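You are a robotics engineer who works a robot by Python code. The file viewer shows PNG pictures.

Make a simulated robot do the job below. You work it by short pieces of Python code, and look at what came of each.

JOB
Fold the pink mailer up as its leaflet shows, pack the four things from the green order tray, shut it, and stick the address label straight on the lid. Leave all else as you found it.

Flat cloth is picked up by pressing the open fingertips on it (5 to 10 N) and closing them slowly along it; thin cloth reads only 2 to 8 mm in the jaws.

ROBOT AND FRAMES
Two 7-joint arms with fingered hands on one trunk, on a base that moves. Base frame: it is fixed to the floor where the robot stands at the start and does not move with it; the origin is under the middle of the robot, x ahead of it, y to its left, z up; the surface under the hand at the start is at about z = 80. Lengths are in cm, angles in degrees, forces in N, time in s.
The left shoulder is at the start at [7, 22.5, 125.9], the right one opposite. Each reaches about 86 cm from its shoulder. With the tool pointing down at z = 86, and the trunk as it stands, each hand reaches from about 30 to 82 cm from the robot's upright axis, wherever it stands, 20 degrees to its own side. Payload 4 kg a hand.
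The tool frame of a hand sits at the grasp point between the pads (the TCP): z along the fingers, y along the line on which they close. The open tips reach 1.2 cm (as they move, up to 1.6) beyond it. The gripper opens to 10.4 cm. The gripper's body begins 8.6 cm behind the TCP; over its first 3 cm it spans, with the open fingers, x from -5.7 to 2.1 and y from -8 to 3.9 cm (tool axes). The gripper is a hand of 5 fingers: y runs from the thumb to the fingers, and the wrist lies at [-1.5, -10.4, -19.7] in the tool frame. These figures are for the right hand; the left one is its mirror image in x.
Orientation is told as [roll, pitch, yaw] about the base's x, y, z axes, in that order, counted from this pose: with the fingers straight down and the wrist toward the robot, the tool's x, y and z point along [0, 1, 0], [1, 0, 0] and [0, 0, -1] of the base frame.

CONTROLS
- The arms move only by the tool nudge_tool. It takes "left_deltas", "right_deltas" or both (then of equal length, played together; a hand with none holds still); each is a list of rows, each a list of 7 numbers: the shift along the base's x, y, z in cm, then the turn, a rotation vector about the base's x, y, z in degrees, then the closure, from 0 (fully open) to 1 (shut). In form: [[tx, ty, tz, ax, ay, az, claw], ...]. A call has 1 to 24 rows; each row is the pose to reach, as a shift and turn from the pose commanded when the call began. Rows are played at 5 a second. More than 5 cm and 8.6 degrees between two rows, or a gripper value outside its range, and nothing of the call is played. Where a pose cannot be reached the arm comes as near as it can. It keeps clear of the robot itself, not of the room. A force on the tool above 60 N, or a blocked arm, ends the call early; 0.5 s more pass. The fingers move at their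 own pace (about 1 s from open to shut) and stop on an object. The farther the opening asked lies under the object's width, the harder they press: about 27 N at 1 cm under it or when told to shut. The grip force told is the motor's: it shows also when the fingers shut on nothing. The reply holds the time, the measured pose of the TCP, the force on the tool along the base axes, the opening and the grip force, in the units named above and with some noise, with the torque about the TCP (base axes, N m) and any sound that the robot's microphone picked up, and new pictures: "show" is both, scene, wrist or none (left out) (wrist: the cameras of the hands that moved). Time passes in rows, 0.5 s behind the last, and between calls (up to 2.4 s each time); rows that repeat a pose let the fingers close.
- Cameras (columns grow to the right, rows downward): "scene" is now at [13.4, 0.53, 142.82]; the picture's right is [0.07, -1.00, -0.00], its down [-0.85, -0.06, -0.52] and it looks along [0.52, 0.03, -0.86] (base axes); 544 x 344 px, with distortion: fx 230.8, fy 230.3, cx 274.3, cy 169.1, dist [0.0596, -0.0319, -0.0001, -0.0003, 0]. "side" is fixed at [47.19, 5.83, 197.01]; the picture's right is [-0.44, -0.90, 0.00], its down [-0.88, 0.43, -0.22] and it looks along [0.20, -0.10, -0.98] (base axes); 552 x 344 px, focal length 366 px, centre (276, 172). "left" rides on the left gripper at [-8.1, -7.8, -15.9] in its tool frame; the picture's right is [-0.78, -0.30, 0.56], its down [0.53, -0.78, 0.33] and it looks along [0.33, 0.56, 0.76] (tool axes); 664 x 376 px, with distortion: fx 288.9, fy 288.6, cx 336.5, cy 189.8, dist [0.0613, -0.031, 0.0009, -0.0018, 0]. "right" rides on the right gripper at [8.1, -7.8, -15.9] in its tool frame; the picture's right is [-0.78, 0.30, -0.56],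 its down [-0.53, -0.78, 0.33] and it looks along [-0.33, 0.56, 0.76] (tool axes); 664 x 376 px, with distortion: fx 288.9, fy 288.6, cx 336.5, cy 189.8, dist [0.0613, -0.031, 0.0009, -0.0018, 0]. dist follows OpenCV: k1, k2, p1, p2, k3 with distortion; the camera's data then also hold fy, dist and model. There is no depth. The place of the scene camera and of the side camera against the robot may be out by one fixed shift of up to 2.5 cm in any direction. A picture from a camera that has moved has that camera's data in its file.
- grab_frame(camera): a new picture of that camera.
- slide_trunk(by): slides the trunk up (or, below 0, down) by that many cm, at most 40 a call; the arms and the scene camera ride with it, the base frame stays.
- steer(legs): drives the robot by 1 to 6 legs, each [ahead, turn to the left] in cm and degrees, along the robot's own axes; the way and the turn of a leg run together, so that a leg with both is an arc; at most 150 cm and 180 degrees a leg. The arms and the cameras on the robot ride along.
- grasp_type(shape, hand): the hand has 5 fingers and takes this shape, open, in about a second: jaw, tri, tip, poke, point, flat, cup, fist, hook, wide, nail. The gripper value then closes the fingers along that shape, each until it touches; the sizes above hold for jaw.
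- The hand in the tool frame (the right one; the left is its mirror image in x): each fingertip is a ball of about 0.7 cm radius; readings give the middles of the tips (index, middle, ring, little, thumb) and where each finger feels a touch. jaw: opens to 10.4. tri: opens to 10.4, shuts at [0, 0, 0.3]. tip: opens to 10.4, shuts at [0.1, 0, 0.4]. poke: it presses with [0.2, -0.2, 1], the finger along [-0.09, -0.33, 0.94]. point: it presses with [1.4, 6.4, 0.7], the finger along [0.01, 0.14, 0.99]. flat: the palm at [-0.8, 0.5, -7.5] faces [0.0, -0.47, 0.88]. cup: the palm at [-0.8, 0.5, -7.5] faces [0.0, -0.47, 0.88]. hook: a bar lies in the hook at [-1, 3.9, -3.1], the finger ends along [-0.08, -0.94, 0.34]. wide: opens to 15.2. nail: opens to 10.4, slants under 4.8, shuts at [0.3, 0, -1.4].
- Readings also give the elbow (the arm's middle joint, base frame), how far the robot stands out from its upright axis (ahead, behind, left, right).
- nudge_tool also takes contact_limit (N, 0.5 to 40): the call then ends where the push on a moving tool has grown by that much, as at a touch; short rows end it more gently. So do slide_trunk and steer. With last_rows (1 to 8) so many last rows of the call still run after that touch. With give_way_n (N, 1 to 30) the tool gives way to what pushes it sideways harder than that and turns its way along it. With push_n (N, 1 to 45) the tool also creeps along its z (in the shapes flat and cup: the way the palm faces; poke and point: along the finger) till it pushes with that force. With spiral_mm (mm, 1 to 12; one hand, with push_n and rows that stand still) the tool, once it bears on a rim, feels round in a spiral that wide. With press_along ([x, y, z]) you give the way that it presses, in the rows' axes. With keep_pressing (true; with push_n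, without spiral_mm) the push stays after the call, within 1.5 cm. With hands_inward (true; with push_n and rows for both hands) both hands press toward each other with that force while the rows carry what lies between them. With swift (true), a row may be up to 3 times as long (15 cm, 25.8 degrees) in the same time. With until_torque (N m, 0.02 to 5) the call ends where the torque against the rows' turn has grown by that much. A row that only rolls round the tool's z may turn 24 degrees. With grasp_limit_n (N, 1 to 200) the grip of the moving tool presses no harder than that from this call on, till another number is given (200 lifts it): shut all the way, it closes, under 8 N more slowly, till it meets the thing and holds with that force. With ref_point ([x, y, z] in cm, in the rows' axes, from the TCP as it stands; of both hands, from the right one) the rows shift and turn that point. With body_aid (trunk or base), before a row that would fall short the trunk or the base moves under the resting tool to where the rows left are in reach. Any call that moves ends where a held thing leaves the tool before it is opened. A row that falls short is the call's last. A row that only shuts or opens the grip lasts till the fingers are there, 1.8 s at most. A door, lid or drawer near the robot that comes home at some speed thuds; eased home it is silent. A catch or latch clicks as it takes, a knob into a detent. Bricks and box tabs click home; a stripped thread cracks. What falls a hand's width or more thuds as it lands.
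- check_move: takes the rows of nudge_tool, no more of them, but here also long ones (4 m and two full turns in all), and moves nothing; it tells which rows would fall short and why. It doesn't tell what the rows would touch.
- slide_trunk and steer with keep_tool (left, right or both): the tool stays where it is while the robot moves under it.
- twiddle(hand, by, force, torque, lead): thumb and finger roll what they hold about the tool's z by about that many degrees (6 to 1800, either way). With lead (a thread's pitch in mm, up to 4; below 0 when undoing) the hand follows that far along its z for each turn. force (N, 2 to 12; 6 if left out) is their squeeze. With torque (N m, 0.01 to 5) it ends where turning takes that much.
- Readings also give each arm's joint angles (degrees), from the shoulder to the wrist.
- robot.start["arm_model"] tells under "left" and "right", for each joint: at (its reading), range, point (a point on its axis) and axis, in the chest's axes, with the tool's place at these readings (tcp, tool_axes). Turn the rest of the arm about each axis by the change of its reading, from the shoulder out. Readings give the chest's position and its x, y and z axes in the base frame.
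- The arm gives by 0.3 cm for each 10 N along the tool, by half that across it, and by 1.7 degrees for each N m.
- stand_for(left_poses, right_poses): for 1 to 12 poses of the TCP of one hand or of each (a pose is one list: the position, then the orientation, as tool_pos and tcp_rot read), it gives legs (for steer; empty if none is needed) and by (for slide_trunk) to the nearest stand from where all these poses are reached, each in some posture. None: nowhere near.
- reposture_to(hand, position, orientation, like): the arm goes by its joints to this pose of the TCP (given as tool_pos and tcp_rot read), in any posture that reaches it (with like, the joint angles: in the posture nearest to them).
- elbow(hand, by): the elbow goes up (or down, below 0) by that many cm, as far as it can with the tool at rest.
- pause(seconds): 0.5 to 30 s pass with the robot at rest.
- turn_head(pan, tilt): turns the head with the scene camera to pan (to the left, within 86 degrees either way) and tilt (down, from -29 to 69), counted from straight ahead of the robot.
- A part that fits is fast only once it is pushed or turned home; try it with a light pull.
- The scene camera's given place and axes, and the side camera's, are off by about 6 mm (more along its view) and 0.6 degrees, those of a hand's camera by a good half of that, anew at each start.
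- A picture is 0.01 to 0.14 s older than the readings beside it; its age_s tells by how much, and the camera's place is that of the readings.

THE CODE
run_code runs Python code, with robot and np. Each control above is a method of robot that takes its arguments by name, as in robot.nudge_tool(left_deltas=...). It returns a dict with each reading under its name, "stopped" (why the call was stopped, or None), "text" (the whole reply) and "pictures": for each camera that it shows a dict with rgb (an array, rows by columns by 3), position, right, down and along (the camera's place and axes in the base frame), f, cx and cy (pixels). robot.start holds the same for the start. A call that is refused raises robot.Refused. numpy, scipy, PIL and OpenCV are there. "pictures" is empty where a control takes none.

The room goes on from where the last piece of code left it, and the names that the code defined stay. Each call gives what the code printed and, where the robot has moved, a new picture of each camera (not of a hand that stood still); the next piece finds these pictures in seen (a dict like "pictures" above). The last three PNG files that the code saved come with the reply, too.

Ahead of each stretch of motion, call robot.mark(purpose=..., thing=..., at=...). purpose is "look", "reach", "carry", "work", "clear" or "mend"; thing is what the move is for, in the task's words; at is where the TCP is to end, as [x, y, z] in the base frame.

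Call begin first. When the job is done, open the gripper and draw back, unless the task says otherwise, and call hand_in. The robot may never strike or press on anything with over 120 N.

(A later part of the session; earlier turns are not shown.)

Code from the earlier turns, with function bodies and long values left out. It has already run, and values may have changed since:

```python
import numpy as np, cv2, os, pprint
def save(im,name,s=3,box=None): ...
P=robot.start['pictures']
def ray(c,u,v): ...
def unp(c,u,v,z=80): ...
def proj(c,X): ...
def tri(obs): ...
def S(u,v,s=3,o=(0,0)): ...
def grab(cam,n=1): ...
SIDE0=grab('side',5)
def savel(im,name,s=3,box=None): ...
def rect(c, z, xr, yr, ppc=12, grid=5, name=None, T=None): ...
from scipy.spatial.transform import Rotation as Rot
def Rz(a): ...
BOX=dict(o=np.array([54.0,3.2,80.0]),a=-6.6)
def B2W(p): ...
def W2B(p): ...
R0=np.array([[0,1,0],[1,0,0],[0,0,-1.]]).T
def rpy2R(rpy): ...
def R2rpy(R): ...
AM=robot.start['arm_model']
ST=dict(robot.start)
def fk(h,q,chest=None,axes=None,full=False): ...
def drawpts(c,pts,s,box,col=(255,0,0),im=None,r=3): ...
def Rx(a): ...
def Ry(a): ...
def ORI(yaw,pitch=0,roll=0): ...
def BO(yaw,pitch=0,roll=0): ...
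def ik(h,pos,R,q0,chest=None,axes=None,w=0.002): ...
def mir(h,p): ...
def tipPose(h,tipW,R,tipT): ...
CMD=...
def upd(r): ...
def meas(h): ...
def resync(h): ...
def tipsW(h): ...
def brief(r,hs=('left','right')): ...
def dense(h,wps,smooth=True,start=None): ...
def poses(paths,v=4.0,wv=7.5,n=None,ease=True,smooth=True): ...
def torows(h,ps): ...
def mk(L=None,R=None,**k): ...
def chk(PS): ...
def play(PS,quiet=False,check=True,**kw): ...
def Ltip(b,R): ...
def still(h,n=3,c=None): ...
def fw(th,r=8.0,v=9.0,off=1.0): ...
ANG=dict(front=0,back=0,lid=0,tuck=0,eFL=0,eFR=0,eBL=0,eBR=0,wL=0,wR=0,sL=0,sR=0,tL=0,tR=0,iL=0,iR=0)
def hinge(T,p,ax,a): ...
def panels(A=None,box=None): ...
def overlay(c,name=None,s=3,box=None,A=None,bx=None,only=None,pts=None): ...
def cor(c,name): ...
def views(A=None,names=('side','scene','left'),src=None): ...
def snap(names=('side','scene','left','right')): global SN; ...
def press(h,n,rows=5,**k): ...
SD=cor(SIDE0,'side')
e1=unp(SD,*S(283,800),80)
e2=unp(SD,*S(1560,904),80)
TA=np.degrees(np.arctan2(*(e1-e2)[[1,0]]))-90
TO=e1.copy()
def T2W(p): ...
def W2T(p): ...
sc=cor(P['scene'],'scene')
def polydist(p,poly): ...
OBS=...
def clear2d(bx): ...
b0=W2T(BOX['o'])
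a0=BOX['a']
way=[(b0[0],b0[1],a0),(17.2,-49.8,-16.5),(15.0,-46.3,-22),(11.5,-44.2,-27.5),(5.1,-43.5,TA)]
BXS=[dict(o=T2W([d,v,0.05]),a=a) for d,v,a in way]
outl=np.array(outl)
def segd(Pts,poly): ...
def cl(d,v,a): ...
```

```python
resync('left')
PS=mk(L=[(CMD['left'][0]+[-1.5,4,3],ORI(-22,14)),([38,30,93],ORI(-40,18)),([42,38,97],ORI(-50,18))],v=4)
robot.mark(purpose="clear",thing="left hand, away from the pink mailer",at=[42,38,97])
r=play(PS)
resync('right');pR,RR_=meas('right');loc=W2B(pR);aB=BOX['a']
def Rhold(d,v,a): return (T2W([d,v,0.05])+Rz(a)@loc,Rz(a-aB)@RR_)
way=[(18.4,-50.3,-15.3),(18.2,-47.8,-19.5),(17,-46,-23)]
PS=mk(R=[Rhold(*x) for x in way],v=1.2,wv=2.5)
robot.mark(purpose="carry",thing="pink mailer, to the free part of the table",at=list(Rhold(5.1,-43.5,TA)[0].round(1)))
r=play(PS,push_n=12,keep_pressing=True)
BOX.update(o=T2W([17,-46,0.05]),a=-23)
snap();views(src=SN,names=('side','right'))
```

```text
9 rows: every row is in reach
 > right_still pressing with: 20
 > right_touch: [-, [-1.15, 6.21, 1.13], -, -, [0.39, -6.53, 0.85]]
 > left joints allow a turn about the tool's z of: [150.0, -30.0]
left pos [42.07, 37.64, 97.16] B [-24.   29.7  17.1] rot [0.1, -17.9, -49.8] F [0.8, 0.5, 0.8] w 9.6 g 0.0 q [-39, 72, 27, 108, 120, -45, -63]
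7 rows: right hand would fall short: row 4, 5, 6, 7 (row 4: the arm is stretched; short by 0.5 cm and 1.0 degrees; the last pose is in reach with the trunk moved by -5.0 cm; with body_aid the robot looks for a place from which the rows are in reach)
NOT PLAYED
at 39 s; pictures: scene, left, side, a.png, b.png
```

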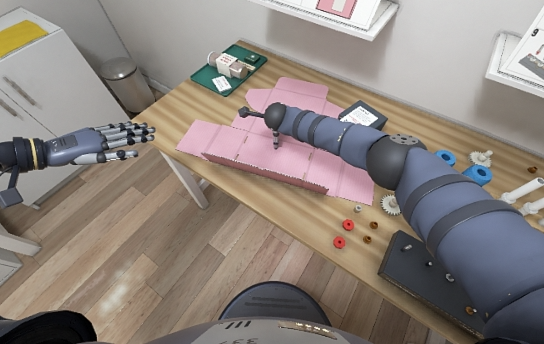

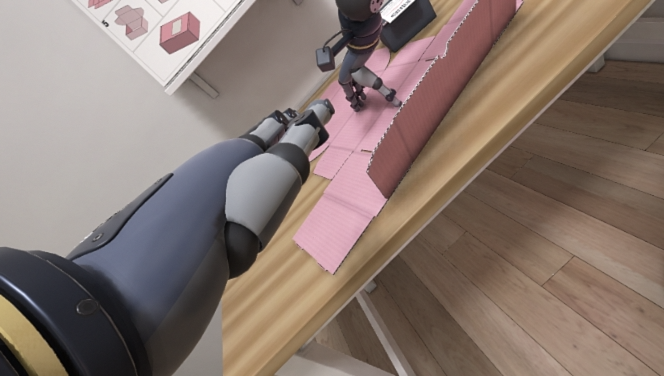

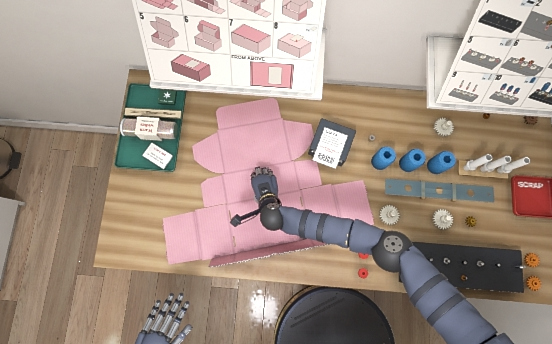

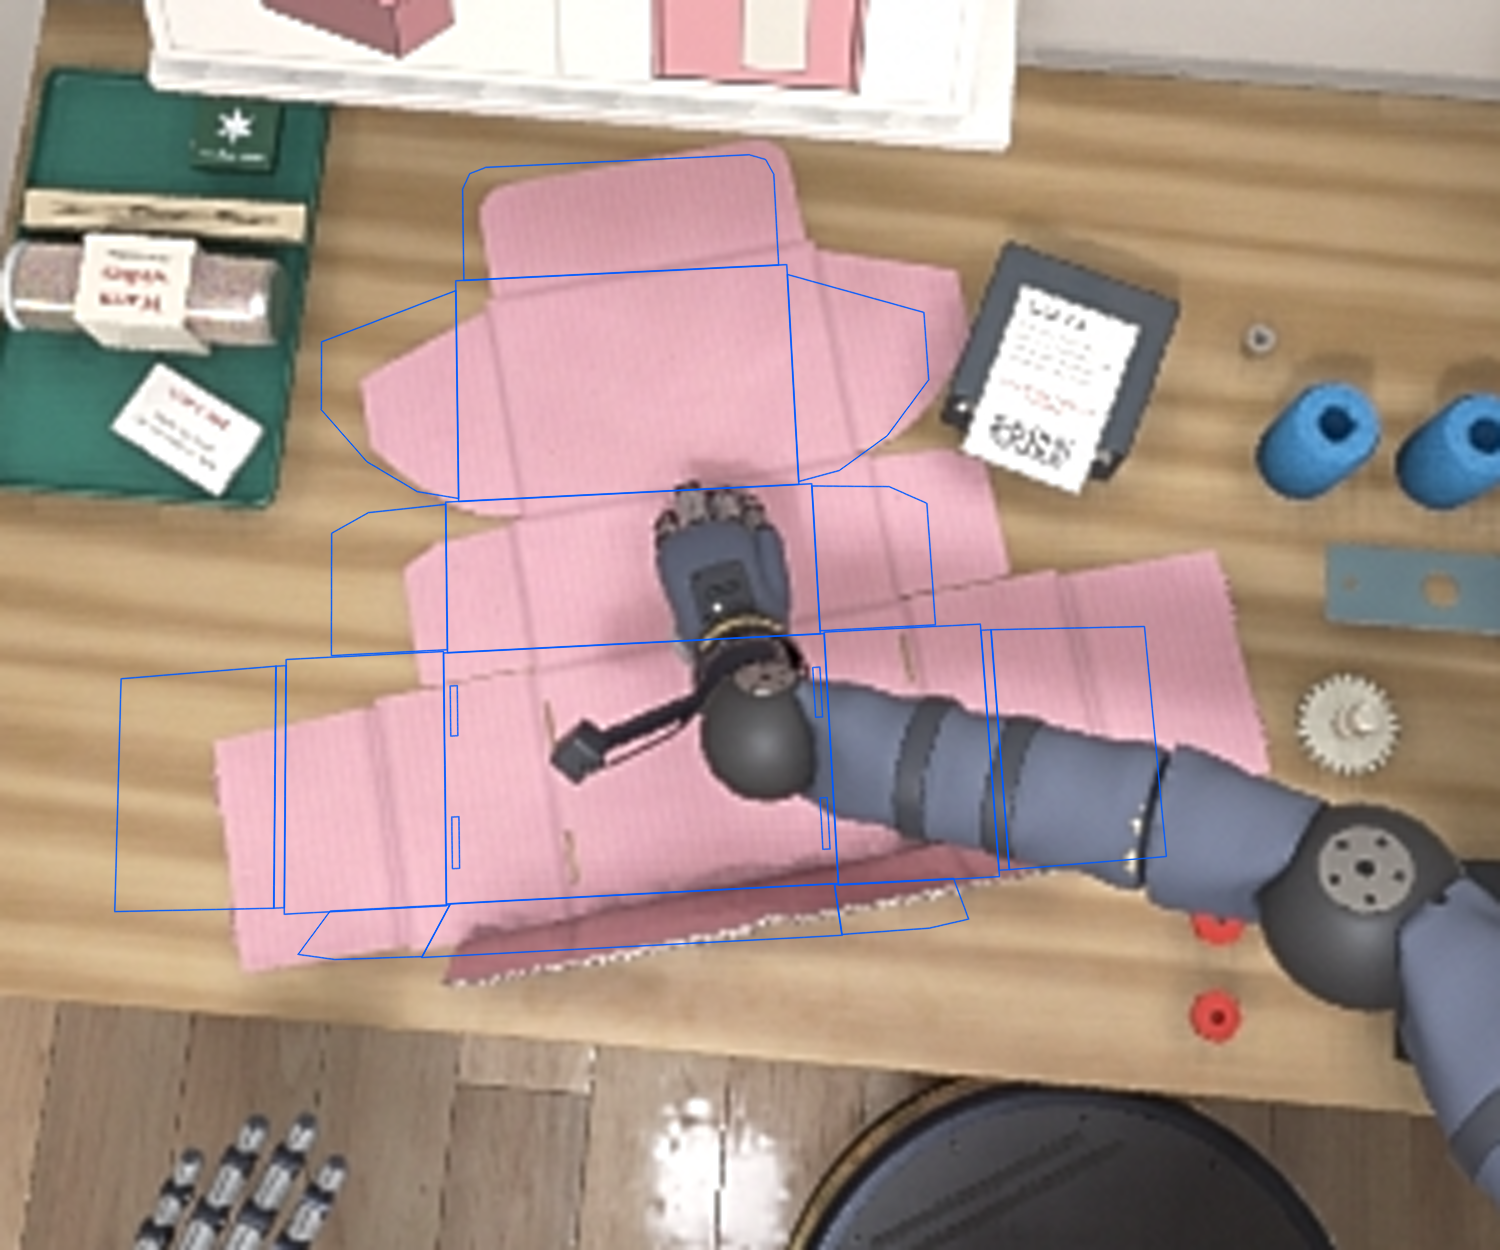

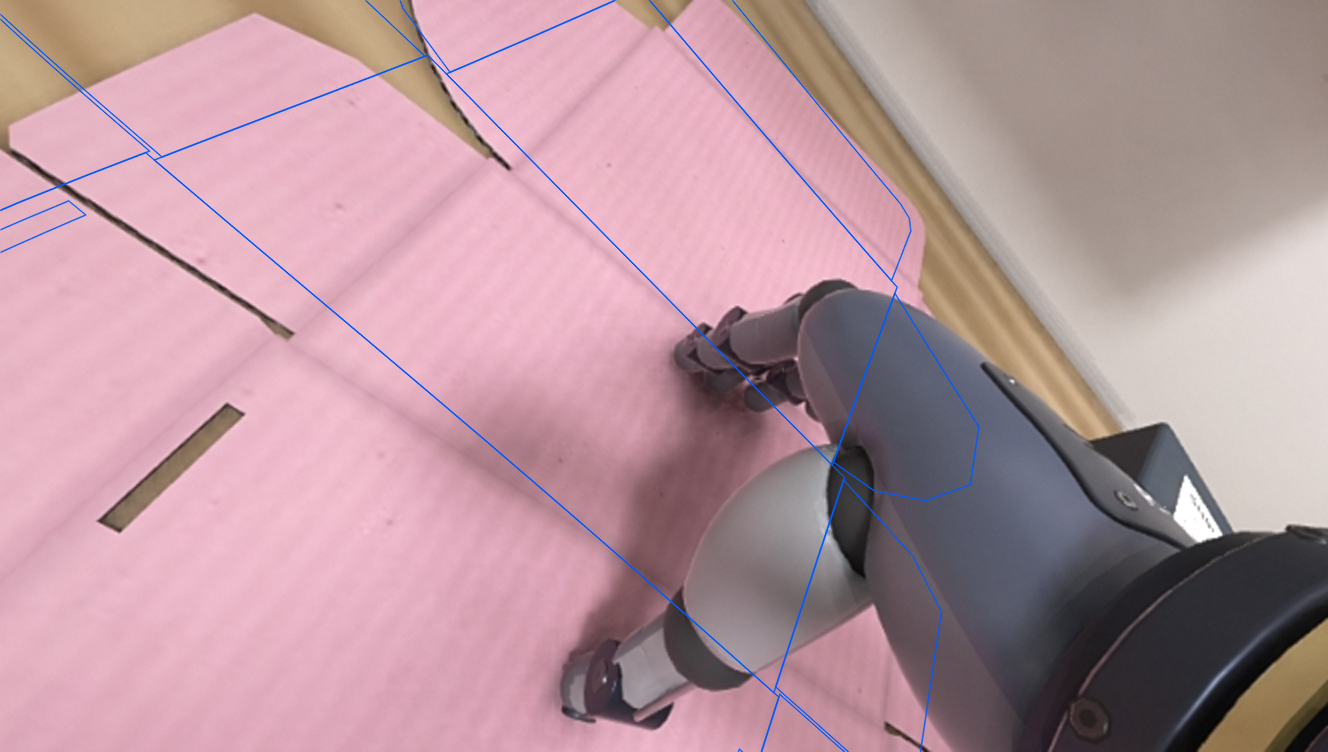

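```python
BOX.update(o=np.array([57.85,2.88,80.05]),a=-14.6)
way=[(18.4,-50.3,-15.3),(18.2,-47.8,-19.5),(17,-46,-23),(14,-44.5,-26.5),(10,-43.5,-30),(5.1,-43.5,TA)]
q=np.array(ST['right_joint angles']);ch=np.array(ST['chest position'])+[0,0,-8]
ok=True
for x in way:
    q,e,ea=ik('right',*Rhold(*x),q,ch);print(q.round(0),round(e,2),round(ea,2));ok&=e<.1
if ok:
    robot.mark(purpose="carry",thing="pink mailer, to the free part of the table",at=list(Rhold(5.1,-43.5,TA)[0].round(1)))
    r=upd(robot.slide_trunk(by=-8,keep_tool='both'));brief(r);resync('left');resync('right')
    PS=mk(R=[Rhold(*x) for x in way[:3]],v=1.2,wv=2.5)
    r=play(PS,push_n=12,keep_pressing=True)
    if r is not None: BOX.update(o=T2W([17,-46,0.05]),a=-23)
    snap();views(src=SN,names=('side','right'))
```

```text
[  75.   -3.  -99.   48. -136.   62. -100.] 0.0 0.0
[  76.  -10. -102.   37. -131.   61. -100.] 0.0 0.0
[  75.  -15. -103.   30. -129.   62.  -98.] 0.0 0.01
[  75.  -18. -104.   30. -130.   66.  -93.] 0.0 0.01
[  75.  -19. -104.   36. -132.   73.  -85.] 0.0 0.01
[  75.  -19. -104.   46. -133.   79.  -77.] 0.0 0.01
 > right_still pressing with: 20
 > right_touch: [-, [-1.02, 6.16, 1.09], -, -, [0.36, -6.45, 0.79]]
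left pos [42.07, 37.67, 97.21] B [-24.   29.7  17.2] rot [0.2, -17.9, -49.8] F [0.7, -0.1, 0.1] w 9.6 g 0.0 q [-42, 72, 43, 113, 117, -55, -51]
right pos [67.81, 1.17, 81.29] B [10.1  0.9  1.2] rot [0.1, -1.6, -10.7] F [1.5, 0.3, 16.4] w 9.51 g 0.1 q [71, 3, -90, 57, -144, 67, -102]
7 rows: every row is in reach
 > right_still pressing with: 12
 > right_touch: [-, [-0.89, 6.38, 1.13], -, -, [0.29, -6.26, 0.77]]
 > right joints allow a turn about the tool's z of: [0.0, -50.0]
right pos [69.76, 5.78, 81.3] B [10.8  5.8  1.2] rot [-0.2, -1.3, -18.7] F [1.3, -4.5, 10.7] w 9.32 g 0.2 q [71, -14, -89, 32, -143, 65, -102]
at 44 s; pictures: scene, right, side, a.png, b.png
```

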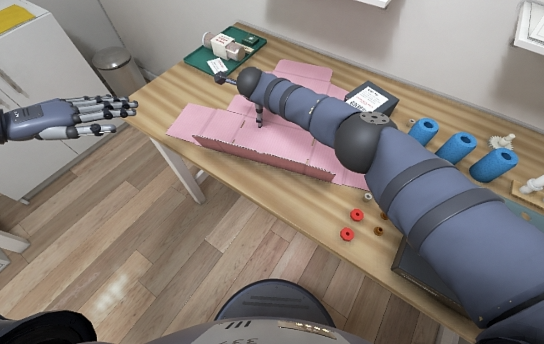

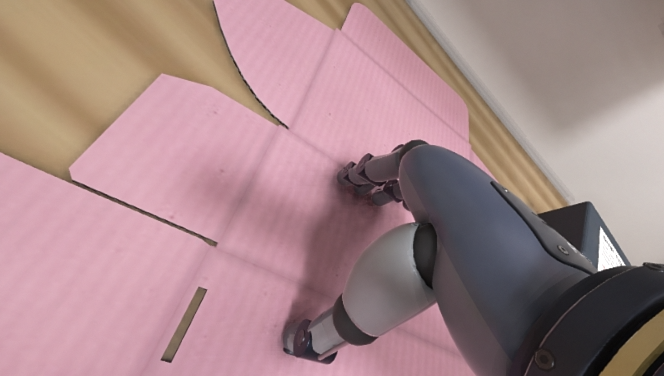

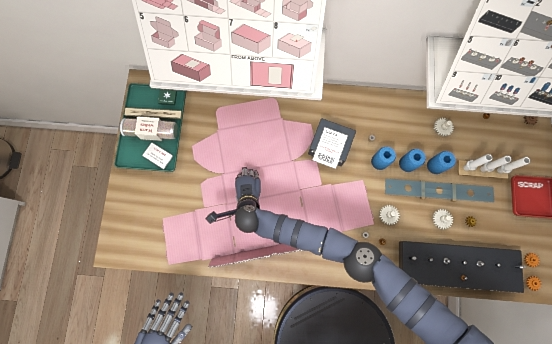

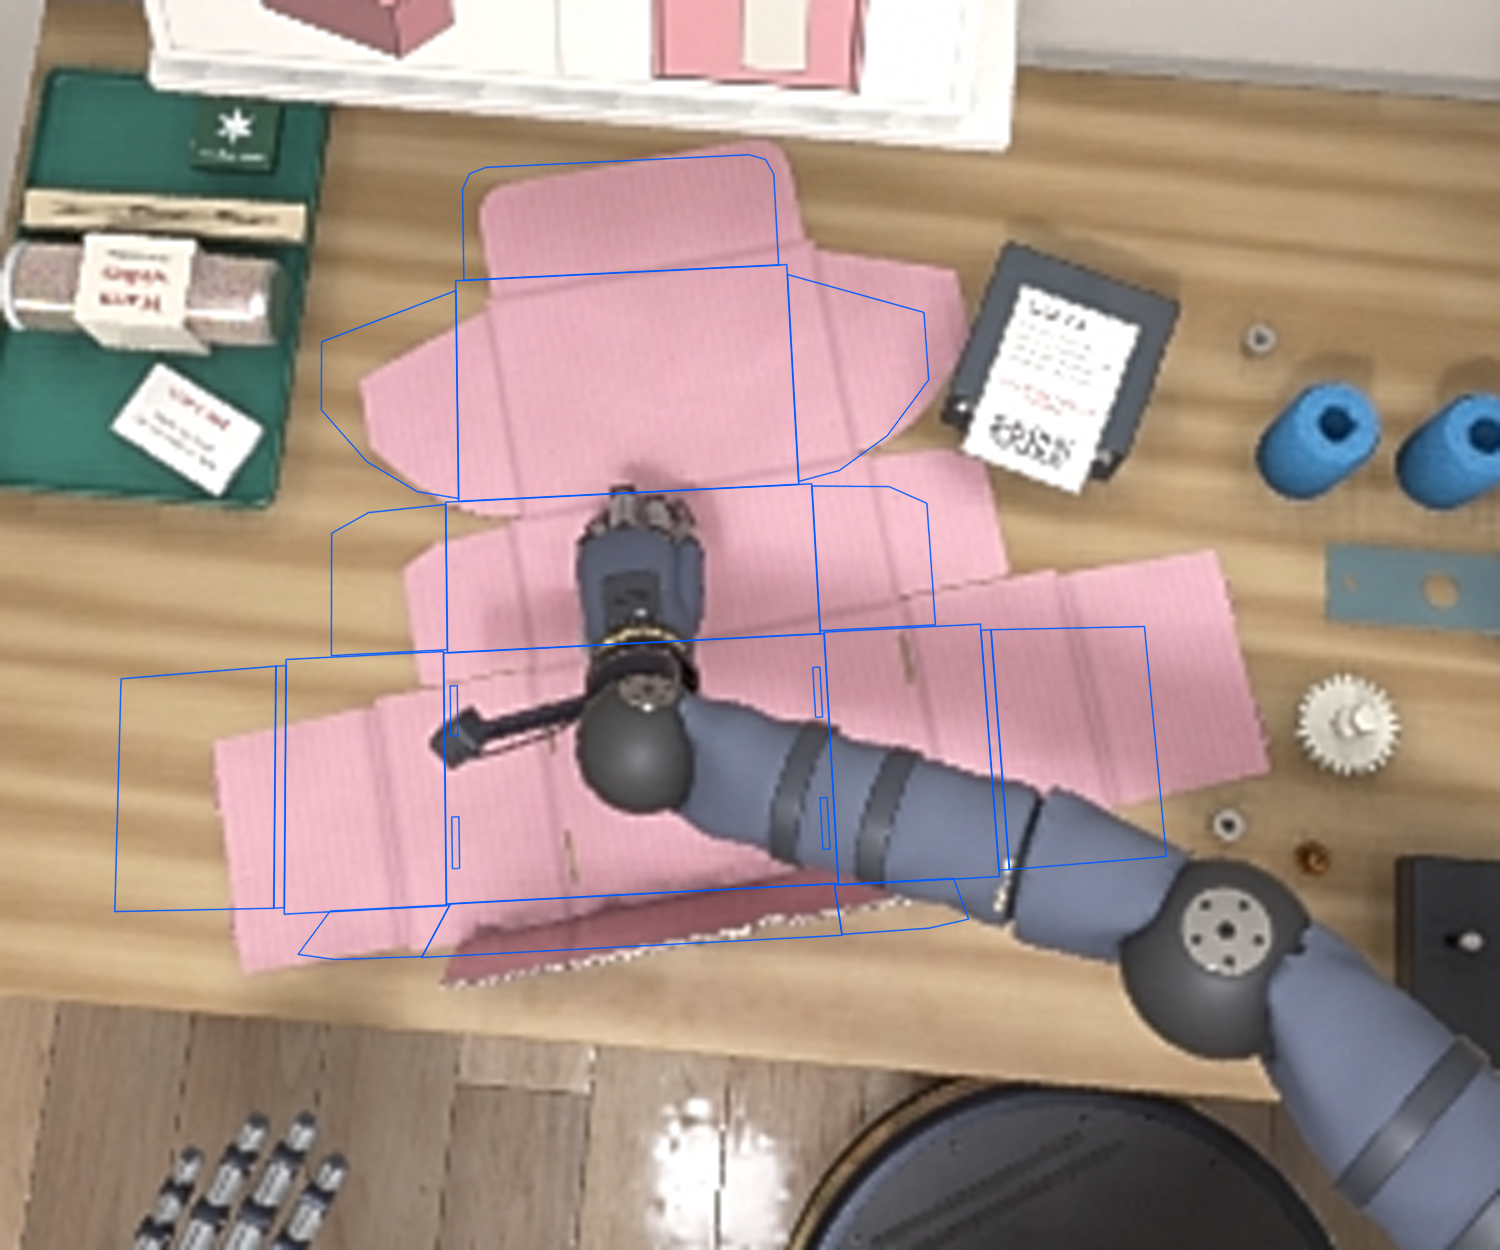

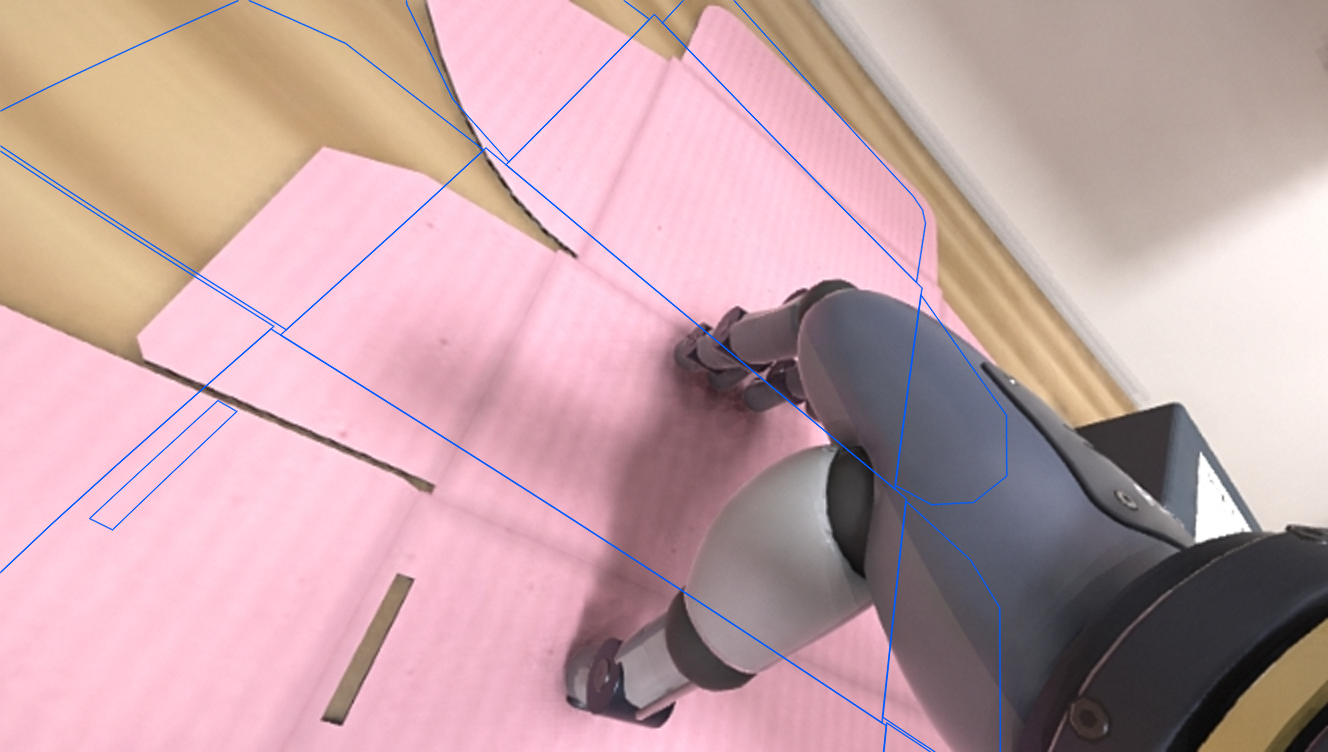

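```python
BOX.update(o=np.array([57.85,2.88,80.05]),a=-14.6)
FTL=np.array([1.14,10.61,-1.94]);FTR=FTL*[-1,1,1]
def tp(tip,R,T): return (np.array(tip,float)-R@T,R)
KL=[('spat',*tp([20,8,1],ORI(-90,12),FTL)),('lid',*tp([9,8,19],ORI(-90,28,-40),FTL)),('b140',*tp([2.5,8,6.5],ORI(-90,20,-30),FTL)),
    ('earB',*tp([6,15,6],ORI(-100,10),FTL)),('earF',*tp([-11,17,6],ORI(-20,5),FTL)),('side0',*tp([-6.5,19,-1],ORI(-30,12),FTL)),('roll0',np.array([0,21,9]),ORI(-90,55)),('roll1',np.array([0,12,5]),ORI(-90,0))]
KR=[('pinch',np.array([-10,5,7.]),ORI(0,18)),('hold',np.array([1.2,-27,1.3]),ORI(0,0)),('W',np.array([-3,-9.5,9.5]),Ry(-18)@Rx(45)@R0),('roll0',np.array([0,-21,9]),ORI(90,55)),('roll1',np.array([0,-12,5]),ORI(90,0))]
for xr,cz in[(41,118),(45,118),(41,124),(45,112),(49,118)]:
    print('---',xr,cz)
    for h,K in(('left',KL),('right',KR)):
        q=np.array(ST[h+'_joint angles'])
        for n,p,R in K:
            q,e,ea=ik(h,p+[xr,0,80],R,q,np.array([0,0,cz]),np.eye(3));el=fk(h,q,np.array([0,0,cz]),np.eye(3),True)[2][3]
            print(h[0],n,q.round(0).astype(int),round(e,1),round(ea,1),el.round(0))
```

```text
--- 41 118
l spat [-66 147  27  95 164 -19 -92] 9.7 22.3 [ 33.  40. 128.]
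l lid [-66 124  45 101 164 -53 -61] 3.3 17.4 [ 26.  49. 125.]
l b140 [-66 129  28 110 164 -37 -81] 4.9 16.7 [ 27.  48. 125.]
l earB [ -66  131   27   97  164  -41 -112] 2.8 8.8 [ 28.  47. 125.]
l earF [-66  72 -18 144 121  38 -85] 4.3 11.0 [ -2.  54. 112.]
l side0 [-37  77 -34 135 138  31 -95] 0.0 0.0 [  3.  54. 110.]
l roll0 [ 10  52 -21  88 146 -79 -99] 0.0 0.0 [12. 48. 97.]
l roll1 [ 30  42 -40 115  78 -79 -41] 0.0 0.0 [21. 44. 97.]
r pinch [  90  -17 -125  129 -138  113  -28] 0.0 0.0 [ 38. -11. 117.]
r hold [  82   71 -120  130 -160   56  -92] 0.0 0.0 [ 19. -53. 115.]
r W [ -18   46  -20  139 -162   31 -118] 0.0 0.0 [  2. -46.  95.]
r roll0 [  78   65 -124   88 -164  -72 -138] 0.0 0.0 [ 22. -52. 114.]
r roll1 [ 108   41 -147  119 -164   -2 -128] 2.4 11.3 [ 32. -43. 124.]
--- 45 118
l spat [-66 147  28  92 164 -19 -92] 11.5 23.9 [ 33.  40. 128.]
l lid [-66 129  45  96 164 -53 -60] 4.0 20.8 [ 27.  47. 126.]
l b140 [-66 133  30 105 164 -37 -78] 5.6 19.8 [ 29.  46. 126.]
l earB [ -66  135   28   92  164  -41 -110] 3.9 12.2 [ 30.  45. 126.]
l earF [ -51   74  -18  144  152   34 -102] 4.2 9.4 [  1.  54. 110.]
l side0 [ -24   76  -39  133  152   29 -104] 0.0 0.0 [  5.  54. 109.]
l roll0 [  20   50  -29   80  147  -80 -100] 0.0 0.0 [16. 47. 98.]
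l roll1 [ 39  42 -46 106  82 -76 -44] 0.0 0.0 [24. 43. 99.]
r pinch [  91  -11 -124  126 -143  108  -35] 0.0 0.0 [ 39. -15. 118.]
r hold [  85   66 -120  123 -155   53  -93] 0.0 0.0 [ 22. -52. 116.]
r W [  -5   49  -27  134 -162   31 -112] 0.0 0.0 [  7. -47.  96.]
r roll0 [  75   60 -118   80 -164  -75 -134] 0.0 0.0 [ 24. -50. 112.]
r roll1 [ 108   38 -147  110 -164  -10 -125] 2.1 11.7 [ 33. -42. 125.]
--- 41 124
l spat [-66 147  24  99 164 -13 -93] 14.1 24.8 [ 33.  40. 134.]
l lid [-66 127  38 103 164 -45 -66] 4.9 21.9 [ 27.  48. 131.]
l b140 [-66 132  23 112 164 -28 -83] 8.0 22.3 [ 29.  46. 132.]
l earB [ -66  134   21  101  164  -30 -114] 5.9 14.6 [ 29.  46. 132.]
l earF [ -50   62  -29  144  145   45 -113] 0.9 1.7 [ -4.  51. 112.]
l side0 [-34  66 -36 123 136  23 -99] 0.0 0.0 [  0.  52. 111.]
l roll0 [  11   46  -25   78  143  -83 -106] 0.0 0.0 [ 13.  46. 101.]
l roll1 [ 23  39 -39 109  72 -75 -48] 0.0 0.0 [ 19.  42. 100.]
r pinch [  79  -15 -131  122 -150  113  -31] 0.0 0.0 [ 38. -13. 116.]
r hold [   5   59  -39  122 -164   60 -123] 0.0 0.2 [ 10. -50. 106.]
r W [ -23   37  -18  130 -152   24 -139] 0.0 0.0 [ -2. -42.  99.]
r roll0 [  66   59 -118   78 -164  -76 -143] 0.0 0.0 [ 24. -50. 116.]
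r roll1 [ 100   38 -147  112 -164   -4 -131] 1.2 7.5 [ 34. -42. 127.]
--- 45 112
l spat [-66 147  32  87 164 -27 -90] 7.8 20.9 [ 33.  40. 122.]
l lid [-66 127  52  93 164 -61 -54] 2.8 17.1 [ 27.  48. 120.]
l b140 [-66 130  36 102 164 -46 -75] 3.4 14.3 [ 28.  47. 119.]
l earB [ -66  133   34   87  164  -52 -107] 1.7 6.5 [ 29.  46. 120.]
l earF [-61  50  23 144  64 -35  -7] 6.4 18.6 [-10.  48. 100.]
l side0 [-48  35  11 143  41 -44 -12] 0.0 0.0 [-12.  42.  93.]
l roll0 [ 15  30   5  88 122 -95 -74] 0.0 0.0 [16. 39. 85.]
l roll1 [ 37  34 -31 110  78 -92 -40] 0.0 0.0 [25. 40. 90.]
r pinch [ 103  -10 -116  131 -132  106  -35] 0.0 0.0 [ 39. -15. 118.]
r hold [  95   70 -119  129 -144   57 -101] 0.0 0.0 [ 20. -53. 112.]
r W [   9   60  -35  141 -164   37  -95] 0.0 0.0 [ 11. -50.  95.]
r roll0 [  86   64 -123   88 -164  -72 -129] 0.0 0.0 [ 23. -51. 110.]
r roll1 [ 116   39 -147  114 -164  -12 -121] 3.3 15.0 [ 31. -43. 122.]
--- 49 118
l spat [-66 147  29  89 164 -19 -91] 13.6 25.8 [ 33.  40. 128.]
l lid [-66 133  46  90 164 -54 -58] 4.8 24.2 [ 29.  46. 126.]
l b140 [-66 136  31 100 164 -38 -76] 6.3 22.9 [ 30.  45. 126.]
l earB [ -66  139   28   89  164  -40 -108] 5.1 15.7 [ 31.  44. 127.]
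l earF [-66 127   0 144 149  48 -50] 3.1 8.9 [ 26.  49. 124.]
l side0 [-66 115   0 132 133  34 -52] 4.5 5.5 [ 21.  52. 122.]
l roll0 [-66 146   0  91  57  79  22] 4.0 12.3 [ 33.  41. 127.]
l roll1 [-66 147  31 102 -12  22  88] 1.8 3.0 [ 33.  40. 128.]
r pinch [  91   -5 -122  123 -147  103  -43] 0.0 0.0 [ 40. -18. 117.]
r hold [  87   62 -120  116 -150   49  -96] 0.0 0.0 [ 24. -51. 116.]
r W [   7   51  -36  128 -161   29 -106] 0.0 0.0 [ 11. -47.  97.]
r roll0 [  73   54 -114   70 -164  -79 -131] 0.0 0.0 [ 27. -48. 111.]
r roll1 [ 107   34 -147  100 -164  -19 -122] 1.8 11.8 [ 34. -40. 125.]
at 44 s; pictures: none, as the robot has not moved
```

```python
Z={}
for h in('left','right'):
    p,R,pts,axs=fk(h,np.zeros(7),np.zeros(3),np.eye(3),True);Z[h]=dict(p=p,R=R,pts=pts,axs=axs);print(h,p,'\n',R,'\n',pts,'\n',axs)
```

```text
left [  3.46  21.01 -86.04] 
 [[-0.   0.8 -0.6]
 [ 1.   0.  -0. ]
 [-0.  -0.6 -0.8]] 
 [[  6.98  15.52   0.01]
 [  6.98  22.52   0.  ]
 [  6.98  22.52  -9.9 ]
 [  8.98  22.51 -32.99]
 [  6.98  22.52 -42.91]
 [  6.99  22.51 -63.99]
 [  6.99  22.51 -69.49]] 
 [[ 0. -1.  0.]
 [ 1.  0.  0.]
 [-0.  0.  1.]
 [-0. -1.  0.]
 [-0.  0.  1.]
 [-0. -1.  0.]
 [-0.  0.  1.]]
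right [  3.45 -20.99 -86.04] 
 [[-0.   0.8 -0.6]
 [ 1.   0.  -0. ]
 [-0.  -0.6 -0.8]] 
 [[  6.98 -15.48   0.01]
 [  6.98 -22.48   0.01]
 [  6.98 -22.48  -9.89]
 [  8.98 -22.49 -32.99]
 [  6.98 -22.48 -42.92]
 [  6.97 -22.49 -64.  ]
 [  6.98 -22.49 -69.5 ]] 
 [[ 0. -1.  0.]
 [-1. -0. -0.]
 [ 0. -0. -1.]
 [ 0. -1.  0.]
 [ 0. -0. -1.]
 [ 0. -1.  0.]
 [ 0. -0. -1.]]
at 44 s; pictures: none, as the robot has not moved
```

```python
def wrap(a): return (np.asarray(a)+180)%360-180
SW=np.radians(np.arange(-180,180,4.))
def allik(h,p,R):
    "p,R in chest frame -> array of rows [q1..q7, elbow xyz]"
    z=Z[h];sh=np.array([6.98,22.5*(1 if h=='left' else -1),0]);w0=np.array([6.98,sh[1],-64.0])
    Rh=R@z['R'].T;w=p-Rh@(z['p']-w0);d=w-sh;D=np.linalg.norm(d)
    a=np.array([2,0,-33.]);b=np.array([-2,0,-31.]);la,lb=np.linalg.norm(a),np.linalg.norm(b)
    c=(D*D-la*la-lb*lb)/(2*la*lb)
    if abs(c)>1: return np.zeros((0,10))
    q4=np.degrees(np.arccos(c)+np.arctan(2/33)+np.arctan(2/31))
    R4=Ry(-q4);e=a+R4@b
    e1=e/D;d1=d/D;ax=np.cross(e1,d1);Ra=Rot.from_rotvec(ax/(np.linalg.norm(ax)+1e-12)*np.arccos(np.clip(e1@d1,-1,1)))
    Rs=Rot.from_rotvec(SW[:,None]*d1)*Ra
    s=1 if h=='left' else -1
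    E=Rs.as_euler('YXZ',degrees=True);el=Rs.apply(a)+sh
    Wr=((Rs*Rot.from_matrix(R4)).inv()*Rot.from_matrix(Rh)).as_euler('ZYZ',degrees=True)
    out=[]
    for sb in(0,1):
        E2=E if sb==0 else np.stack([E[:,0]+180,180-E[:,1],E[:,2]+180],1)
        for wb in(0,1):
            W2=Wr if wb==0 else np.stack([Wr[:,0]+180,-Wr[:,1],Wr[:,2]+180],1)
            q=wrap(np.stack([-E2[:,0],s*E2[:,1],s*E2[:,2],np.full(len(E),q4),s*W2[:,0],-W2[:,1],s*W2[:,2]],1))
            out.append(np.c_[q,el])
    out=np.vstack(out);rg=np.array(AM[h]['range'])
    return out[((out[:,:7]>=rg[:,0])&(out[:,:7]<=rg[:,1])).all(1)]
def margin(h,Q):
    rg=np.array(AM[h]['range']);return np.minimum(Q[:,:7]-rg[:,0],rg[:,1]-Q[:,:7]).min(1)
def toChest(p,R):
    A=np.array(ST['chest axes']).T;return A.T@(np.array(p)-ST['chest position']),A.T@R
Q=allik('right',*toChest(*meas('right')));print(Q[np.argmin(np.abs(Q[:,:7]-ST['right_joint angles']).sum(1))],ST['right_joint angles'])
import warnings;warnings.filterwarnings('ignore')
def show(h,n,p,R,cz):
    Q=allik(h,p,R);Q=Q[(Q[:,9]+cz>93)&(Q[:,9]<3)] if len(Q) else Q;t=''
    for sg in(-1,1):
        q=Q[Q[:,5]*sg>0] if len(Q) else Q
        if len(q):
            m=margin(h,q);i=np.argmax(np.minimum(m,25)-.2*q[:,9]);t+=' %s m%d ez%d |'%(q[i,:7].round().astype(int).tolist(),m[i],q[i,9]+cz)
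        else: t+=' - |'
    print(h[0],n.ljust(6),t)
for xr,cz in[(41,122),(45,122),(48,120)]:
    print('---',xr,cz)
    for h,K in(('left',KL),('right',KR)):
        for n,p,R in K: show(h,n,p+[xr,0,80-cz],R,cz)
```

```text
[  71.21  -13.64  -88.44   31.48 -143.16   65.26 -102.2    36.91  -12.77  -10.12] [71.4, -13.7, -89.3, 31.5, -142.6, 65.1, -101.8]
--- 41 122
l spat    [45, 11, -5, 37, 60, -89, -100] m25 ez100 | [45, 11, -5, 37, -120, 89, 80] m25 ez100 |
l lid     [38, 41, -37, 78, 123, -89, -44] m25 ez102 | [38, 41, -37, 78, -57, 89, 136] m25 ez102 |
l b140    [23, 38, -31, 82, 105, -88, -59] m26 ez98 | [23, 38, -31, 82, -75, 88, 121] m26 ez98 |
l earB    [30, 42, -30, 78, 96, -88, -88] m27 ez101 | [30, 42, -30, 78, -84, 88, 92] m27 ez101 |
l earF    - | - |
l side0   [-45, -5, 22, 127, 56, -56, -66] m16 ez97 | [-45, -5, 22, 127, -124, 56, 114] m16 ez97 |
l roll0   [6, 37, -7, 82, 130, -90, -95] m25 ez95 | [6, 37, -7, 82, -50, 90, 85] m25 ez95 |
l roll1   [18, 31, -27, 111, 67, -87, -50] m27 ez95 | [18, 31, -27, 111, -113, 87, 130] m27 ez95 |
r pinch   [-29, -9, -55, 124, -64, -66, 39] m13 ez93 | [-29, -9, -55, 124, 116, 66, -141] m13 ez93 |
r hold    [-11, 29, -5, 125, 16, -73, 20] m18 ez93 | [-7, 45, -17, 125, -162, 68, -141] m1 ez98 |
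r W       [-27, 19, -5, 133, 45, -39, 14] m10 ez93 | [-26, 26, -9, 133, -139, 34, -157] m10 ez94 |
r roll0   [6, 37, -7, 82, 130, -90, -95] m25 ez95 | [6, 37, -7, 82, -50, 90, 85] m25 ez95 |
r roll1   [18, 31, -27, 111, 67, -87, -50] m27 ez95 | [18, 31, -27, 111, -113, 87, 130] m27 ez95 |
--- 45 122
l spat    - | - |
l lid     [50, 40, -51, 66, 130, -89, -50] m26 ez105 | [50, 40, -51, 66, -50, 89, 130] m26 ez105 |
l b140    [31, 35, -35, 71, 106, -90, -62] m25 ez99 | [31, 35, -35, 71, -74, 90, 118] m25 ez99 |
l earB    [39, 39, -36, 67, 97, -88, -92] m26 ez102 | [39, 39, -36, 67, -83, 88, 88] m26 ez102 |
l earF    - | - |
l side0   [-37, -3, 20, 125, 51, -59, -61] m18 ez94 | [-37, -3, 20, 125, -129, 59, 119] m18 ez94 |
l roll0   [16, 38, -16, 73, 133, -89, -98] m26 ez97 | [16, 38, -16, 73, -47, 89, 82] m26 ez97 |
l roll1   [23, 26, -25, 103, 66, -90, -54] m24 ez95 | [23, 26, -25, 103, -114, 90, 126] m24 ez95 |
r pinch   [-28, -16, -48, 122, -60, -61, 31] m6 ez93 | [-28, -16, -48, 122, 120, 61, -149] m6 ez93 |
r hold    [-3, 32, -10, 119, 18, -73, 24] m25 ez93 | [9, 53, -34, 119, -158, 64, -131] m5 ez101 |
r W       [-16, 29, -13, 128, 39, -34, 30] m15 ez93 | [-16, 29, -13, 128, -141, 34, -150] m15 ez93 |
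r roll0   [16, 38, -16, 73, 133, -89, -98] m26 ez97 | [16, 38, -16, 73, -47, 89, 82] m26 ez97 |
r roll1   [23, 26, -25, 103, 66, -90, -54] m24 ez95 | [23, 26, -25, 103, -114, 90, 126] m24 ez95 |
--- 48 120
l spat    - | - |
l lid     [60, 38, -64, 58, 138, -89, -54] m25 ez107 | [60, 38, -64, 58, -42, 89, 126] m26 ez107 |
l b140    [39, 35, -42, 65, 111, -90, -62] m25 ez99 | [39, 35, -42, 65, -69, 90, 118] m25 ez99 |
l earB    [47, 38, -44, 60, 101, -88, -93] m26 ez102 | [47, 38, -44, 60, -79, 88, 87] m26 ez102 |
l earF    - | - |
l side0   [-36, 14, 11, 127, 47, -51, -41] m17 ez93 | [-36, 14, 11, 127, -133, 51, 139] m17 ez93 |
l roll0   [22, 38, -19, 69, 134, -89, -96] m25 ez96 | [22, 38, -19, 69, -46, 89, 84] m25 ez96 |
l roll1   [31, 28, -30, 98, 71, -89, -53] m26 ez95 | [31, 28, -30, 98, -109, 89, 127] m26 ez95 |
r pinch   [92, -10, -128, 122, 35, -101, 144] m13 ez120 | [92, -10, -128, 122, -145, 101, -36] m13 ez120 |
r hold    [6, 38, -17, 116, 22, -73, 30] m28 ez94 | [29, 60, -53, 116, -153, 62, -123] m11 ez104 |
r W       [-6, 39, -22, 127, 32, -32, 48] m17 ez93 | [-6, 39, -22, 127, -148, 32, -132] m15 ez93 |
r roll0   [22, 38, -19, 69, 134, -89, -96] m25 ez96 | [22, 38, -19, 69, -46, 89, 84] m25 ez96 |
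r roll1   [31, 28, -30, 98, 71, -89, -53] m26 ez95 | [31, 28, -30, 98, -109, 89, 127] m26 ez95 |
at 44 s; pictures: none, as the robot has not moved
```

```python
robot.mark(purpose="clear",thing="right hand, off the pink mailer",at=[47,-14,100])
resync('right')
r=play(mk(R=[(CMD['right'][0]+[-0.3,-.2,3],),([64,-1,92],ORI(-8,8))],v=4))
r=upd(robot.slide_trunk(by=7.5));brief(r);resync('left');resync('right')
Rp=ORI(16,22);pp=np.array([48,-15,99.])
Q=allik('right',*toChest(pp,Rp));Q=Q[Q[:,5]<0];m=margin('right',Q)
for q,mm in zip(Q[::3],m[::3]): print(q.round(0),round(mm))
```

```text
6 rows: every row is in reach
 > right joints allow a turn about the tool's z of: [90.0, -60.0]
right pos [63.86, -0.86, 91.39] B [ 6.8 -2.1 11.3] rot [0.5, -7.9, -8.5] F [-0.9, 0.6, -0.5] w 10.37 g 0.0 q [78, 15, -89, 86, -146, 80, -95]
left pos [42.23, 37.71, 104.4] B [-23.9  29.8  24.4] rot [0.0, -17.8, -49.7] F [0.7, 1.1, 0.7] w 9.6 g 0.0 q [-42, 72, 43, 113, 117, -55, -51]
right pos [63.77, -0.87, 98.69] B [ 6.7 -2.1 18.6] rot [0.4, -7.8, -8.7] F [-0.6, 0.1, 0.3] w 10.37 g 0.0 q [79, 15, -89, 86, -145, 80, -95]
[ 112.   46. -144.  136.   -1.  -59.  117.   29.  -46.    7.] 3
[ 100.   54. -130.  136.    2.  -59.  104.   27.  -48.    2.] 8
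[  83.   60. -110.  136.    5.  -60.   90.   25.  -50.   -3.] 8
[ 61.  61. -86. 136.   8. -61.  77.  22. -51.  -8.] 8
[ 40.  58. -62. 136.  10. -63.  65.  20. -50. -14.] 8
[ 25.  52. -45. 136.  12. -65.  52.  17. -48. -19.] 8
[ 15.  43. -32. 136.  13. -68.  40.  15. -44. -23.] 8
[  8.  34. -23. 136.  13. -70.  28.  13. -40. -27.] 8
[  4.  24. -16. 136.  13. -73.  16.  11. -35. -30.] 8
[  2.  13. -10. 136.  13. -75.   5.  10. -30. -32.] 8
[  0.   2.  -4. 136.  12. -78.  -7.   9. -24. -33.] 8
[  0.  -8.   1. 136.  10. -80. -18.   9. -18. -33.] 8
[  1. -19.   6. 136.   8. -82. -29.   9. -12. -31.] 4
[-61. 143.  26. 136.  -4. -60. 130.  31. -42.  11.] 4
at 48 s; pictures: scene, right, left, side
```

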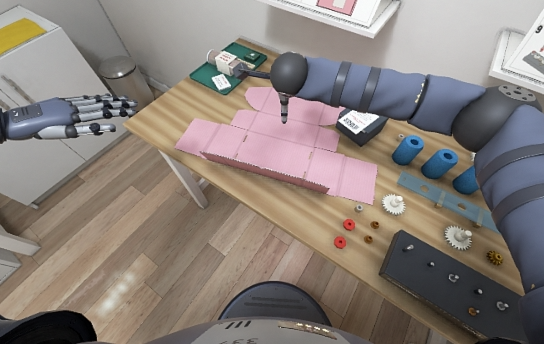

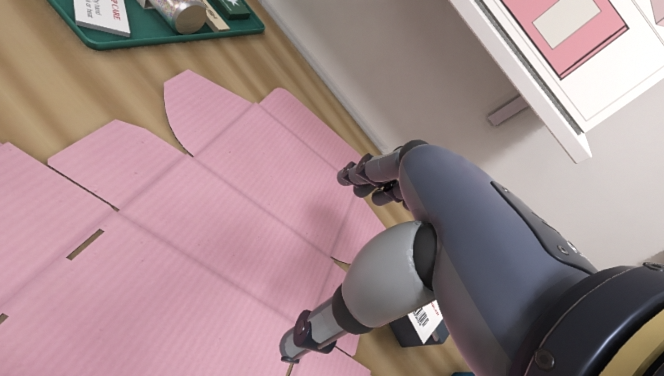

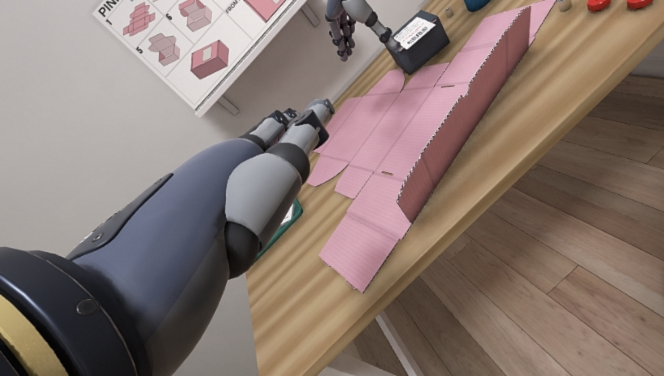

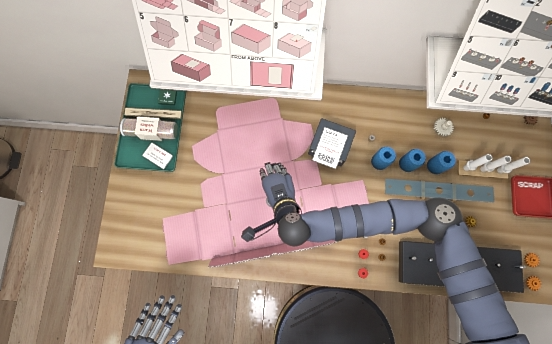

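```python
q0=np.array(ST['right_joint angles']);q1=np.array([15,43,-32,136,13,-68,40.])
for t in np.linspace(0,1,7):
    p,R,pts,_=fk('right',q0+(q1-q0)*t,full=True);print(p.round(0),W2T(p).round(0),'cam',(p+R@[8.1,-7.8,-15.9]).round(0),'el',pts[3].round(0))
robot.mark(purpose="reach",thing="front wall of the pink mailer",at=[48,-15,99])
r=upd(robot.reposture_to(hand='right',position=list(pp),orientation=list(R2rpy(Rp)),like=list(q1)));brief(r);resync('right');print(ST['right_elbow'],ST['left_elbow'],ST['stands out'])
robot.mark(purpose="look",thing="the floor to the left, before driving",at=[48,-15,99])
r=upd(robot.turn_head(pan=80,tilt=45));LL=r['pictures']['scene']
save(LL['rgb'],'a.png',2)
```

```text
[64. -1. 99.] [ 25. -53.  19.] cam [ 55.   9. 113.] el [ 39. -29. 119.]
[52. 12. 99.] [  9. -47.  19.] cam [ 53.   6. 117.] el [ 37. -32. 114.]
[ 48.  16. 111.] [  3. -47.  31.] cam [ 55.  -1. 116.] el [ 33. -34. 109.]
[ 52.   9. 120.] [ 10. -50.  40.] cam [ 52.  -7. 110.] el [ 29. -37. 106.]
[ 57.  -2. 119.] [ 20. -57.  39.] cam [ 45.  -9. 105.] el [ 25. -39. 103.]
[ 57. -11. 109.] [ 24. -65.  29.] cam [ 38.  -9. 107.] el [ 20. -42. 102.]
[ 48. -15.  99.] [ 19. -73.  19.] cam [ 33. -11. 111.] el [ 15. -44. 102.]
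left pos [42.21, 37.69, 104.45] B [-23.9  29.7  24.4] rot [0.0, -17.8, -49.7] F [-0.9, 0.5, 0.6] w 9.6 g 0.1 q [-42, 72, 43, 113, 117, -55, -51]
right pos [48.1, -15.06, 99.04] B [ -4.9 -19.8  19. ] rot [0.1, -22.0, 16.0] F [0.3, 0.3, -0.1] w 10.37 g 0.0 q [14, 43, -31, 136, 13, -67, 39]
[14.51, -44.06, 101.55] [2.36, 54.36, 117.67] [55.1, 27.0, 60.8, 51.8]
at 55 s; pictures: scene, right, side, a.png
```

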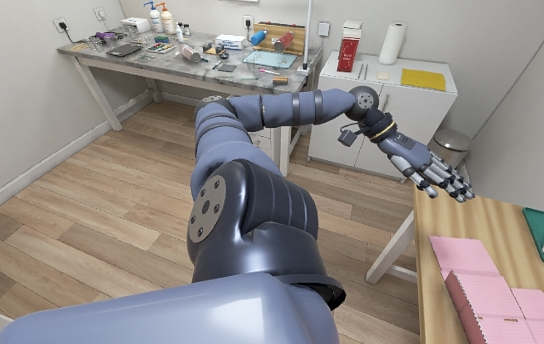

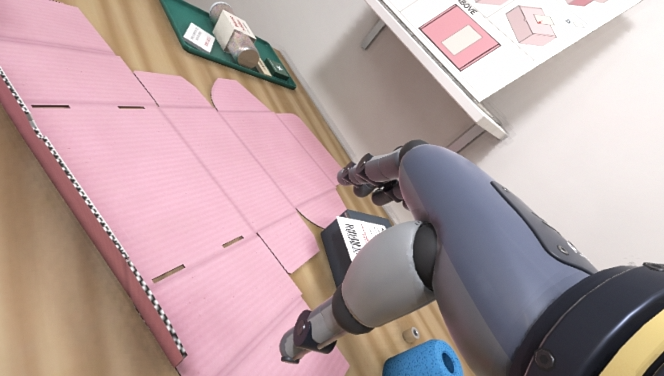

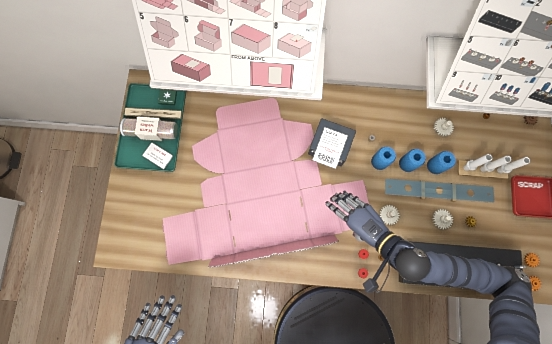

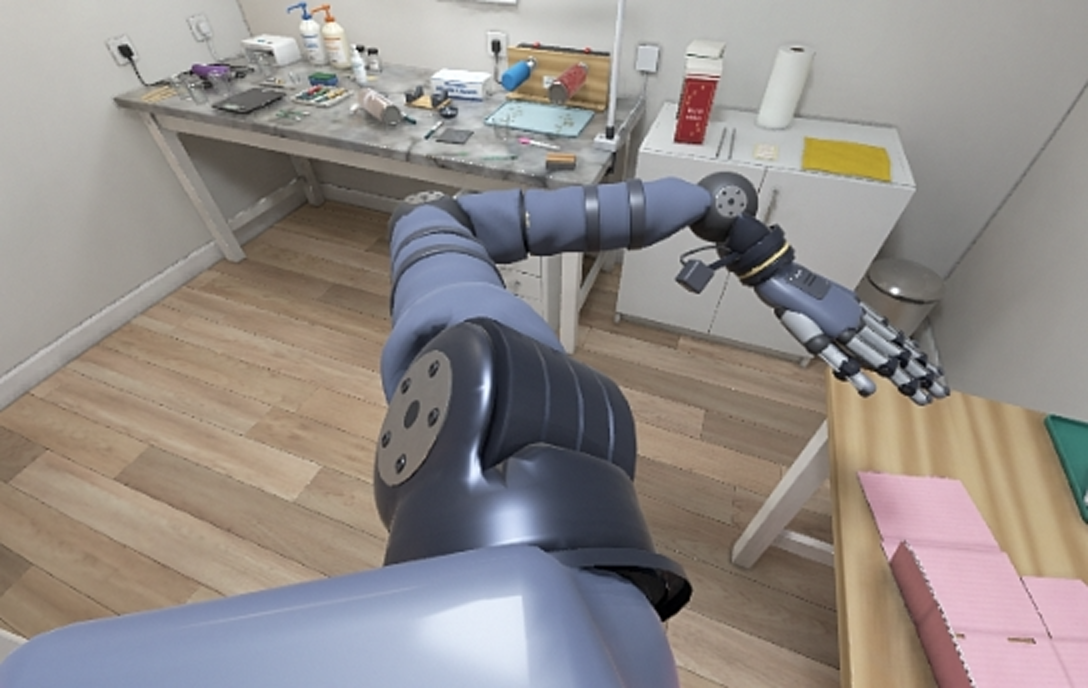

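```python
print('bench',W2T(unp(LL,300,90,80)),W2T(unp(LL,58,48,80)),'cab',W2T(unp(LL,308,158,0)),'wall',W2T(unp(LL,60,160,0)))
def base(): 
    x,y,a=ST['robot x, y, heading'];return np.array([x,y]),a
def legs_to(d,v,head):
    g=T2W([d,v,0])[:2];p,a=base();dl=g-p;b=np.degrees(np.arctan2(dl[1],dl[0]))
    return [[0,float(wrap(b-a))],[float(np.linalg.norm(dl)),0],[0,float(wrap(head-b))]]
legs=legs_to(-37.4,-43.5,TA);print(legs)
robot.mark(purpose="reach",thing="pink mailer, from a stand square to the table",at=list(T2W([10.6,-58.5,19]).round(1)))
upd(robot.turn_head(pan=0,tilt=55))
r=upd(robot.steer(legs=legs));print(r['text']);resync('left');resync('right')
print(W2T([*base()[0],80]),base()[1]-TA)
```

```text
bench [-60.64  55.69   0.  ] [-257.39   55.08    0.  ] cab [-55.33  87.35 -80.  ] wall [-263.23    7.03  -80.  ]
[[0, 69.17727408216294], [41.615136004537064, 0], [0, -99.6960113757693]]
time: 66.4
left_tool_pos: [73.05, 46.15, 104.36]
left_tcp_rot: [0.1, -17.6, -84.1]
left_wrist_force: [0.0, -0.5, 0.0]
left_moment: [0.01, -0.02, 0.04]
left_gripper_width: 9.6
left_grasp_force: 0.1
left_shape: flat
left_fingertips: [[-1.18, 9.63, -2.43], [1.12, 10.63, -1.87], [3.33, 9.85, -2.39], [5.37, 7.39, -3.41], [-4.08, 5.66, -4.77]]
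left_joint angles: [-41.2, 72.1, 42.7, 112.8, 117.0, -54.9, -50.8]
left_elbow: [49.59, 82.2, 117.76]
right_tool_pos: [48.34, -0.72, 99.04]
right_tcp_rot: [0.2, -22.1, -18.2]
right_wrist_force: [-0.3, 0.0, 0.1]
right_moment: [0.01, 0.0, -0.02]
right_gripper_width: 10.37
right_grasp_force: 0.1
right_shape: jaw
right_fingertips: [[0.63, 5.82, 0.32], [-1.06, 5.89, 0.38], [-2.82, 5.9, 0.11], [-4.33, 5.71, -1.91], [0.01, -5.95, 0.22]]
right_joint angles: [13.8, 42.8, -31.2, 135.9, 12.8, -67.3, 39.1]
right_elbow: [4.21, -5.76, 101.57]
trunk travel left (down, up): [-74.9, 19.1]
robot x, y, heading: [17.04, 38.61, -34.4]
stands out: [55.1, 27.0, 60.8, 51.9]
chest position: [17.17, 38.79, 125.28]
chest axes: [[0.8262, -0.5634, -0.0002], [0.5634, 0.8262, 0.0001], [0.0001, -0.0002, 1.0]]
head pan, tilt: [0.1, 55.0]
[-35.1  -42.48   0.  ] -3.981262706393636
at 66 s; pictures: scene, right, left, side
```

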